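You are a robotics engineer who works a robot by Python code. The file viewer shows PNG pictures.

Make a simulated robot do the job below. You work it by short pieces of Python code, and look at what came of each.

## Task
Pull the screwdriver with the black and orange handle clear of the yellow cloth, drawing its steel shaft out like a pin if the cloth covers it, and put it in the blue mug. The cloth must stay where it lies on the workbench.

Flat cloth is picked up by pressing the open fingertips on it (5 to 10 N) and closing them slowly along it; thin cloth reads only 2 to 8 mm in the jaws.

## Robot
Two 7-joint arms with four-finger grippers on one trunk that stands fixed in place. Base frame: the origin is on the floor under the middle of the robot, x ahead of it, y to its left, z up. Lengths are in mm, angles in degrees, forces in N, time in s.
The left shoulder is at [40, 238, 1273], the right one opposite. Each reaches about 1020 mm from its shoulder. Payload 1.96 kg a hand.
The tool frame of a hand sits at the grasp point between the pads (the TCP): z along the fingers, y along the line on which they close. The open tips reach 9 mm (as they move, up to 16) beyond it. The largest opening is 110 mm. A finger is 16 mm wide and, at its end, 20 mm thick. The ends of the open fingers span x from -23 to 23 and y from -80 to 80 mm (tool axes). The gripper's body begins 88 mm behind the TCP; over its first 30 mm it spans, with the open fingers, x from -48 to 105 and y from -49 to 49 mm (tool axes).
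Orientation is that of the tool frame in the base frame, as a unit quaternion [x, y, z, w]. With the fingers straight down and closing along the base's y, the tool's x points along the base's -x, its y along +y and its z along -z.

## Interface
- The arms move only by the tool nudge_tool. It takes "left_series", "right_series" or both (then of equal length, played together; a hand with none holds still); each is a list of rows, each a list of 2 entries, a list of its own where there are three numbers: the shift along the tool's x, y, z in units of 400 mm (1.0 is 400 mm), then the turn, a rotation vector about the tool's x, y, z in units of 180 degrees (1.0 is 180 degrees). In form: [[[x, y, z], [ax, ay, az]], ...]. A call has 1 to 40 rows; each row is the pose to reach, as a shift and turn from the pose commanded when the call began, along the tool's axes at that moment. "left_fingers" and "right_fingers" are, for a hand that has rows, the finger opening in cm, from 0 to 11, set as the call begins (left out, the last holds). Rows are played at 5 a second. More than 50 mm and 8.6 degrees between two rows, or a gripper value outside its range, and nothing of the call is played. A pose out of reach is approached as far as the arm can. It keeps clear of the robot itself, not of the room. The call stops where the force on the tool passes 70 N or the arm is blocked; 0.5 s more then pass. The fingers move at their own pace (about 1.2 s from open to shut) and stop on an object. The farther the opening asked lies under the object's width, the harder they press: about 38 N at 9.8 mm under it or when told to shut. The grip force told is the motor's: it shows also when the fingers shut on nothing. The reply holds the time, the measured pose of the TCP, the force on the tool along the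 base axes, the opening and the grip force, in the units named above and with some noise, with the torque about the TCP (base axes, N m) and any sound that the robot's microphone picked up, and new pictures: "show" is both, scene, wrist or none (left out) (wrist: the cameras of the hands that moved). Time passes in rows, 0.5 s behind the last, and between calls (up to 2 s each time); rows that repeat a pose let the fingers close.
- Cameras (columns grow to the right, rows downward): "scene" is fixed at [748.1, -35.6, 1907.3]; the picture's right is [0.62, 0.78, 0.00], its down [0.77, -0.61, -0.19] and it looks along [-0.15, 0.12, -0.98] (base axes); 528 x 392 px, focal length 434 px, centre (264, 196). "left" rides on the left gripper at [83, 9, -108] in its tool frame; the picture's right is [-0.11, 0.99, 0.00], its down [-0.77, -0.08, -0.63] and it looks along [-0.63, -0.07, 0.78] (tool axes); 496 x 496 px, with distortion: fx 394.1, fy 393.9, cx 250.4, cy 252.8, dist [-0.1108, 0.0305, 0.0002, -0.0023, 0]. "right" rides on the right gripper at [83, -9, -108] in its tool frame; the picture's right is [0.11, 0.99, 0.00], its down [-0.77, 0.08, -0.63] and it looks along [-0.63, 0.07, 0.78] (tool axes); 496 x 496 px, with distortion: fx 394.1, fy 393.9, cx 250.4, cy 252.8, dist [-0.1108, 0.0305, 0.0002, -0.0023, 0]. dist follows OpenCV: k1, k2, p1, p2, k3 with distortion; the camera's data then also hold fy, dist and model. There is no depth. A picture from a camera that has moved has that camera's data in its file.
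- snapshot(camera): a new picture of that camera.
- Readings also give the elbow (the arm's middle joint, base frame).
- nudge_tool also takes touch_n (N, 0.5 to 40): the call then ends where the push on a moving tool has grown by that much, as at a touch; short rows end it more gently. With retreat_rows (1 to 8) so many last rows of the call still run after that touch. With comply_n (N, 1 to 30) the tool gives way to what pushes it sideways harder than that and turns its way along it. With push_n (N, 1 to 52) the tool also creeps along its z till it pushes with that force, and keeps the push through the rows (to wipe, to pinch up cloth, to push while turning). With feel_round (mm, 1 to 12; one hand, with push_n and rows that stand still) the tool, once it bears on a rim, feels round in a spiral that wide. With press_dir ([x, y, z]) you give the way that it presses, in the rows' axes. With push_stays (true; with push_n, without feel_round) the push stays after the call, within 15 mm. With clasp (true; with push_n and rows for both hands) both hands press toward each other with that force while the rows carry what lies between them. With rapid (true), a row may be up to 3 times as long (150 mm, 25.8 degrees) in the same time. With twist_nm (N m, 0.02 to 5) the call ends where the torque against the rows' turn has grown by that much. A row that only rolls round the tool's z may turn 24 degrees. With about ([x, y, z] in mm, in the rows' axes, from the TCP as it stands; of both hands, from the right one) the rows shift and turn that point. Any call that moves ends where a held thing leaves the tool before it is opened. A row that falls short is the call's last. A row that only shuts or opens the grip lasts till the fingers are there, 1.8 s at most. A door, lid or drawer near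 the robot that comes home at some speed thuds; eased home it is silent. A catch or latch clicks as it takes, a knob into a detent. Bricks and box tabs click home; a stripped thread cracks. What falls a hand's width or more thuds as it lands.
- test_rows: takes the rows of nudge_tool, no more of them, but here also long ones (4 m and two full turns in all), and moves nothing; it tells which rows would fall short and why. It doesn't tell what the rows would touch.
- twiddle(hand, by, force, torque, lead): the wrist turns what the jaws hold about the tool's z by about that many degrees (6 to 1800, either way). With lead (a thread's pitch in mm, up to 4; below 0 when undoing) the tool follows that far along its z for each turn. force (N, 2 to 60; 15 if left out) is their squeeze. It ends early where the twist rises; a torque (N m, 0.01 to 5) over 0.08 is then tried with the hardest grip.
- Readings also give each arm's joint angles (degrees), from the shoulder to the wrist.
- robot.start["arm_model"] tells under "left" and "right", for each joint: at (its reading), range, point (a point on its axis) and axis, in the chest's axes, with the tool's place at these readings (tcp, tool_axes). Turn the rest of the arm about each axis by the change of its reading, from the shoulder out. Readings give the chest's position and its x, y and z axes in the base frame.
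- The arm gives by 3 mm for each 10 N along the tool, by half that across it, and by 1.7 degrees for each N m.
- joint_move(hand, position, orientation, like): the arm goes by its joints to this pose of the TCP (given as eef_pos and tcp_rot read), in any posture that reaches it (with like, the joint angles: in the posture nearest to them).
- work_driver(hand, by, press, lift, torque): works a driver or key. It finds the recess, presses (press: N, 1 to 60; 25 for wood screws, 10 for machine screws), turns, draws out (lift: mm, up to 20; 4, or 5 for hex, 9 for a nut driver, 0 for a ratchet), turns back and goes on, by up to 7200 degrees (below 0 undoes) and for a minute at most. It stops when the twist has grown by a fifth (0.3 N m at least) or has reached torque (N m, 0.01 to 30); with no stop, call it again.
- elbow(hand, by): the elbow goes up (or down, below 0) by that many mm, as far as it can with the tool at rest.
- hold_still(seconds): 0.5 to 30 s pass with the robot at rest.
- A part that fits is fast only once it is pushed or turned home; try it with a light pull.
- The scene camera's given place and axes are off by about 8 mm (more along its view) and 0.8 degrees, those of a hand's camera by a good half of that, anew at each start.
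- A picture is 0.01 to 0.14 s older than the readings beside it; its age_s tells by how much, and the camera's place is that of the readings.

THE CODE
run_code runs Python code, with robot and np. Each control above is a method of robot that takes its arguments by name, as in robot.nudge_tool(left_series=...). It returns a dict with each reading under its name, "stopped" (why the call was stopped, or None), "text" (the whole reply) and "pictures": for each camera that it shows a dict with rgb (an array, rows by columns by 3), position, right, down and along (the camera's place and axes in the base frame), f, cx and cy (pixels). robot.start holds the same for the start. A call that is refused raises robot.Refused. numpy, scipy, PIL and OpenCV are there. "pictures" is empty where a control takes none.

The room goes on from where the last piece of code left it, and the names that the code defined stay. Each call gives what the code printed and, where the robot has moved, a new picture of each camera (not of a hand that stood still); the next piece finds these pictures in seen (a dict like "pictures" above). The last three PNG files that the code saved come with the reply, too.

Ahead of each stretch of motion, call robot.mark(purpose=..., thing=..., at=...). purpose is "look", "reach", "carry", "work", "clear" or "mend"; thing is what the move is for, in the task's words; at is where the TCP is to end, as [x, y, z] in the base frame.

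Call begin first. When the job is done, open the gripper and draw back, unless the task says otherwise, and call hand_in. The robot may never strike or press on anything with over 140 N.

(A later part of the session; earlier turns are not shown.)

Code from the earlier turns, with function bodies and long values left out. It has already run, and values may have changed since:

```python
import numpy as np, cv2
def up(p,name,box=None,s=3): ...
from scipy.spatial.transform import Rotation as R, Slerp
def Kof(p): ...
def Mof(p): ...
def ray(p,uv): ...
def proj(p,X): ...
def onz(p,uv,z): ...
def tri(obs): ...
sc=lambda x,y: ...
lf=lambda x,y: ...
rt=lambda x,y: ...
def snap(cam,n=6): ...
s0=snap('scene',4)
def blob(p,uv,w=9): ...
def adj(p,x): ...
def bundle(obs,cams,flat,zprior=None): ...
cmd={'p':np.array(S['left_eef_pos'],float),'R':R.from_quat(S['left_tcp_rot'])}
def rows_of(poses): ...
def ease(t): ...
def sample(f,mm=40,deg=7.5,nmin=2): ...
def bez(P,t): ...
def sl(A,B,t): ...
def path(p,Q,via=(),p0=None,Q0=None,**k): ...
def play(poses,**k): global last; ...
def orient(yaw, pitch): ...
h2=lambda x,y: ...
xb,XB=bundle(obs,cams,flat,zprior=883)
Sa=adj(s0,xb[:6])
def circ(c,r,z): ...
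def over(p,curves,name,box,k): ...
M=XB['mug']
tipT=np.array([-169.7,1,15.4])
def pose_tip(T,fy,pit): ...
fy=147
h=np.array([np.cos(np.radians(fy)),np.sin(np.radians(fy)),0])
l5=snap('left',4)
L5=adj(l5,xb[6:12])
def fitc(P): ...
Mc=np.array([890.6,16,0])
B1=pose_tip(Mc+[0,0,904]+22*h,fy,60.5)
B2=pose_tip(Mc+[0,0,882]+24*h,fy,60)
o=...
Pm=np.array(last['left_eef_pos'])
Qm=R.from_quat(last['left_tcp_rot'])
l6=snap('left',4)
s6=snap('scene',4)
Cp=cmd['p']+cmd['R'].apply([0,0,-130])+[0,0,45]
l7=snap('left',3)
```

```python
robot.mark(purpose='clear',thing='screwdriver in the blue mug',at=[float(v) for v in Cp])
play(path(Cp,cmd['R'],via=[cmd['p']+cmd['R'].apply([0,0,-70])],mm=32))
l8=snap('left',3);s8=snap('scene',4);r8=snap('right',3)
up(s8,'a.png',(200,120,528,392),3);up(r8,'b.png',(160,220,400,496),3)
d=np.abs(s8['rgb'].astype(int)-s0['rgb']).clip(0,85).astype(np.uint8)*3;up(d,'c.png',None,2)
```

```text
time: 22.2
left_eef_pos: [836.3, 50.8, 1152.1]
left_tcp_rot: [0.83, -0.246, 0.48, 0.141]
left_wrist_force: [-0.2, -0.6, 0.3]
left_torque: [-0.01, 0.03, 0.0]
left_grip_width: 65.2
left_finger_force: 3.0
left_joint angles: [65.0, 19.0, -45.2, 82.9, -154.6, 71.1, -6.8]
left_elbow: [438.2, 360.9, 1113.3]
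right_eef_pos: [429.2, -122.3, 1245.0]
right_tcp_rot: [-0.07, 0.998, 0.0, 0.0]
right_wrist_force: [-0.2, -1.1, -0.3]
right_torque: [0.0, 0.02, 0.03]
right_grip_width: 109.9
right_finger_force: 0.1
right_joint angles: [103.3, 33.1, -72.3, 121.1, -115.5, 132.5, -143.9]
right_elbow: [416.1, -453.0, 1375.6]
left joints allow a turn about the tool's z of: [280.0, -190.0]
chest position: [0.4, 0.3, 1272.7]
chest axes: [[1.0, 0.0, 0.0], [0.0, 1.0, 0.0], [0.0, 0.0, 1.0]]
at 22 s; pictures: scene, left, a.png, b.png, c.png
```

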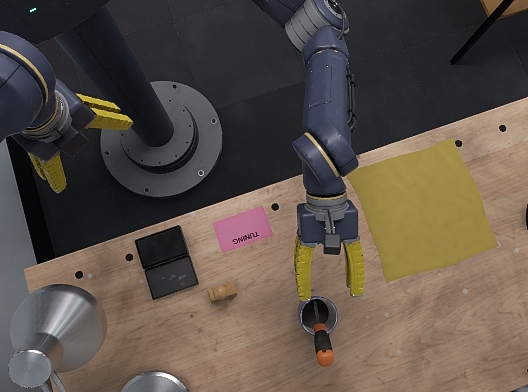

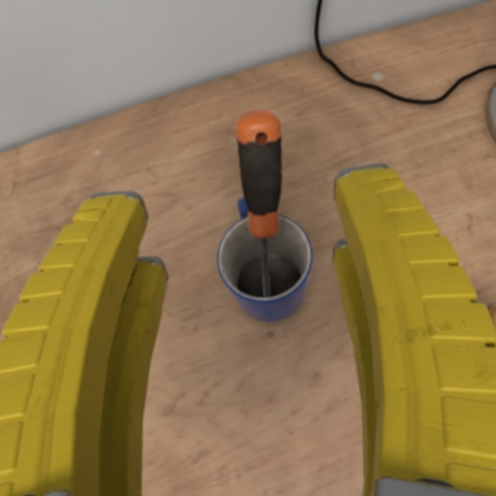

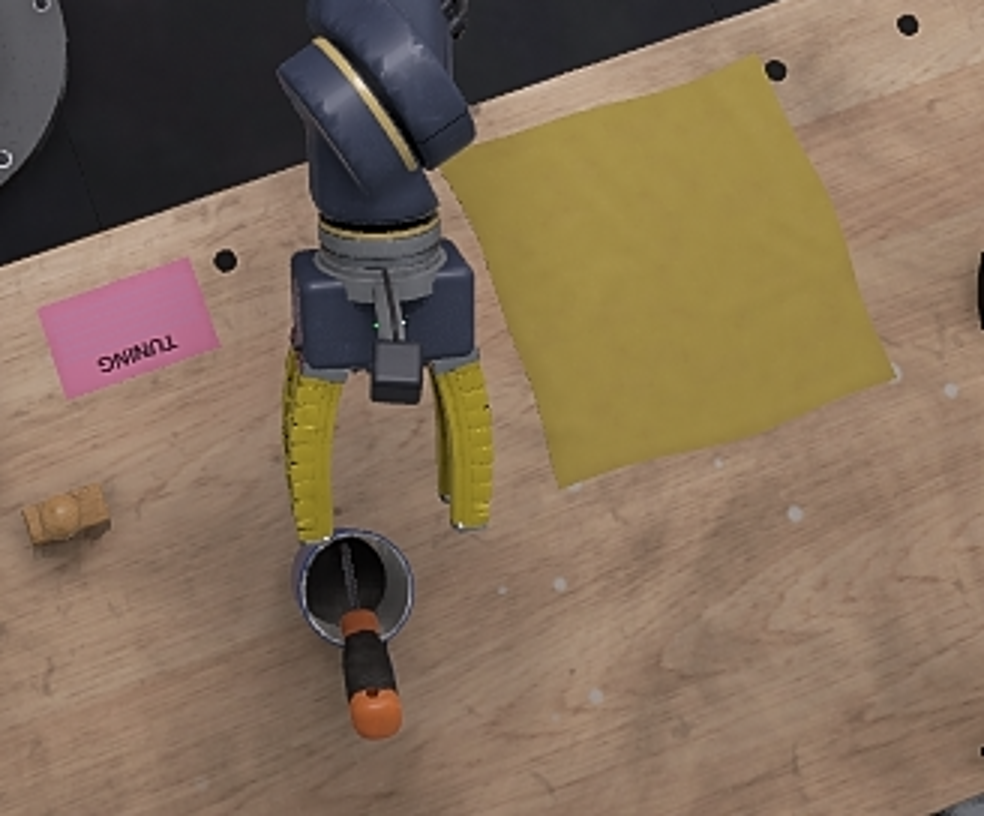

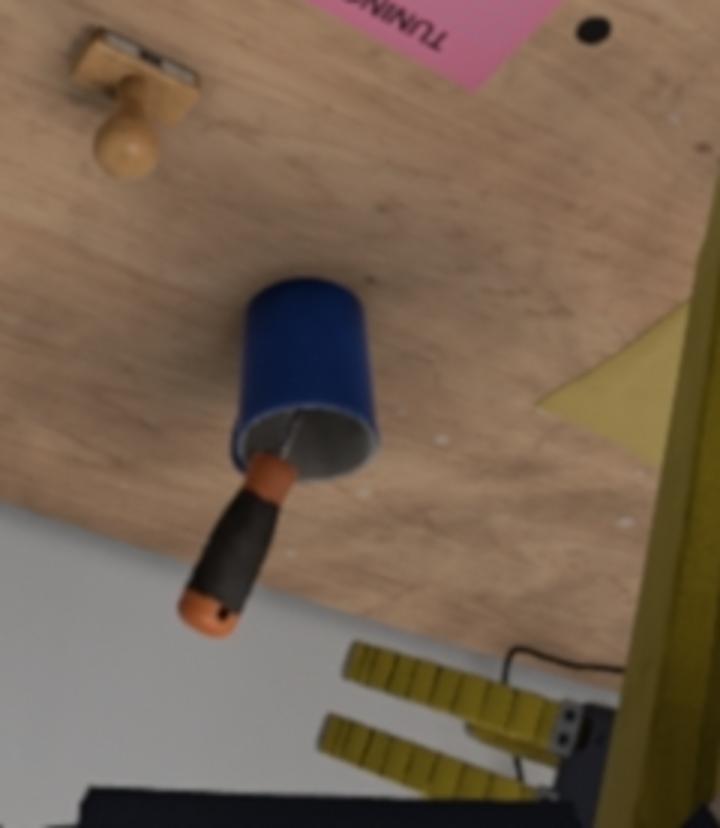

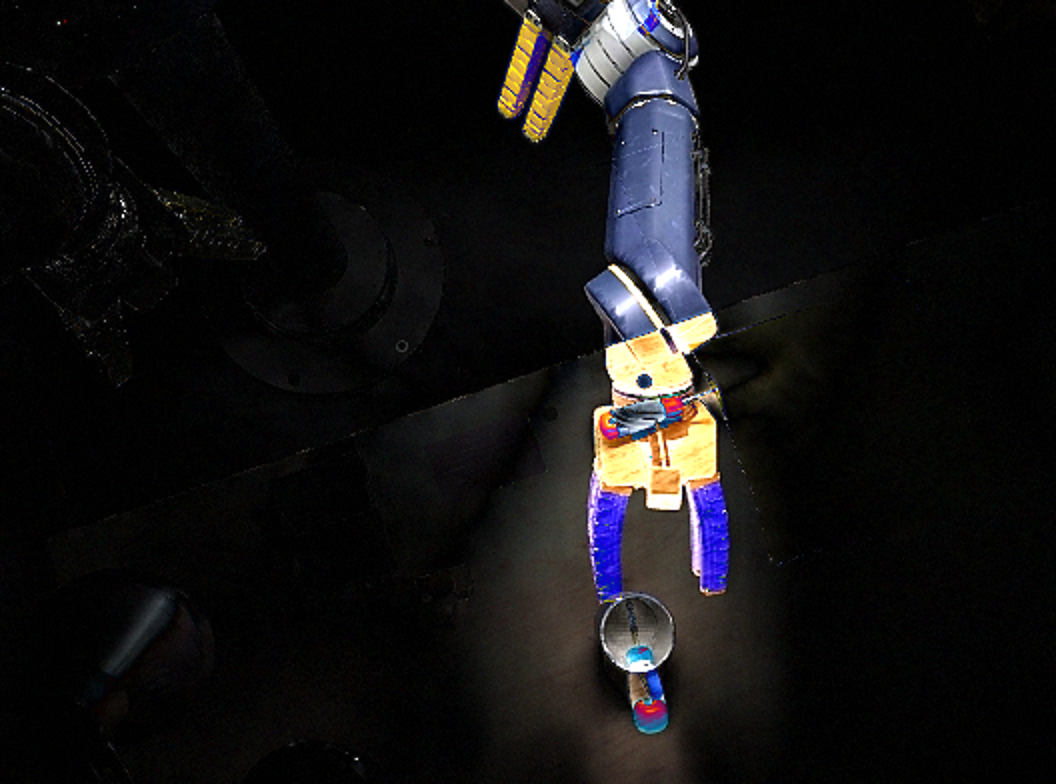

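Request:
hand_in()

```text
Handed in.
```

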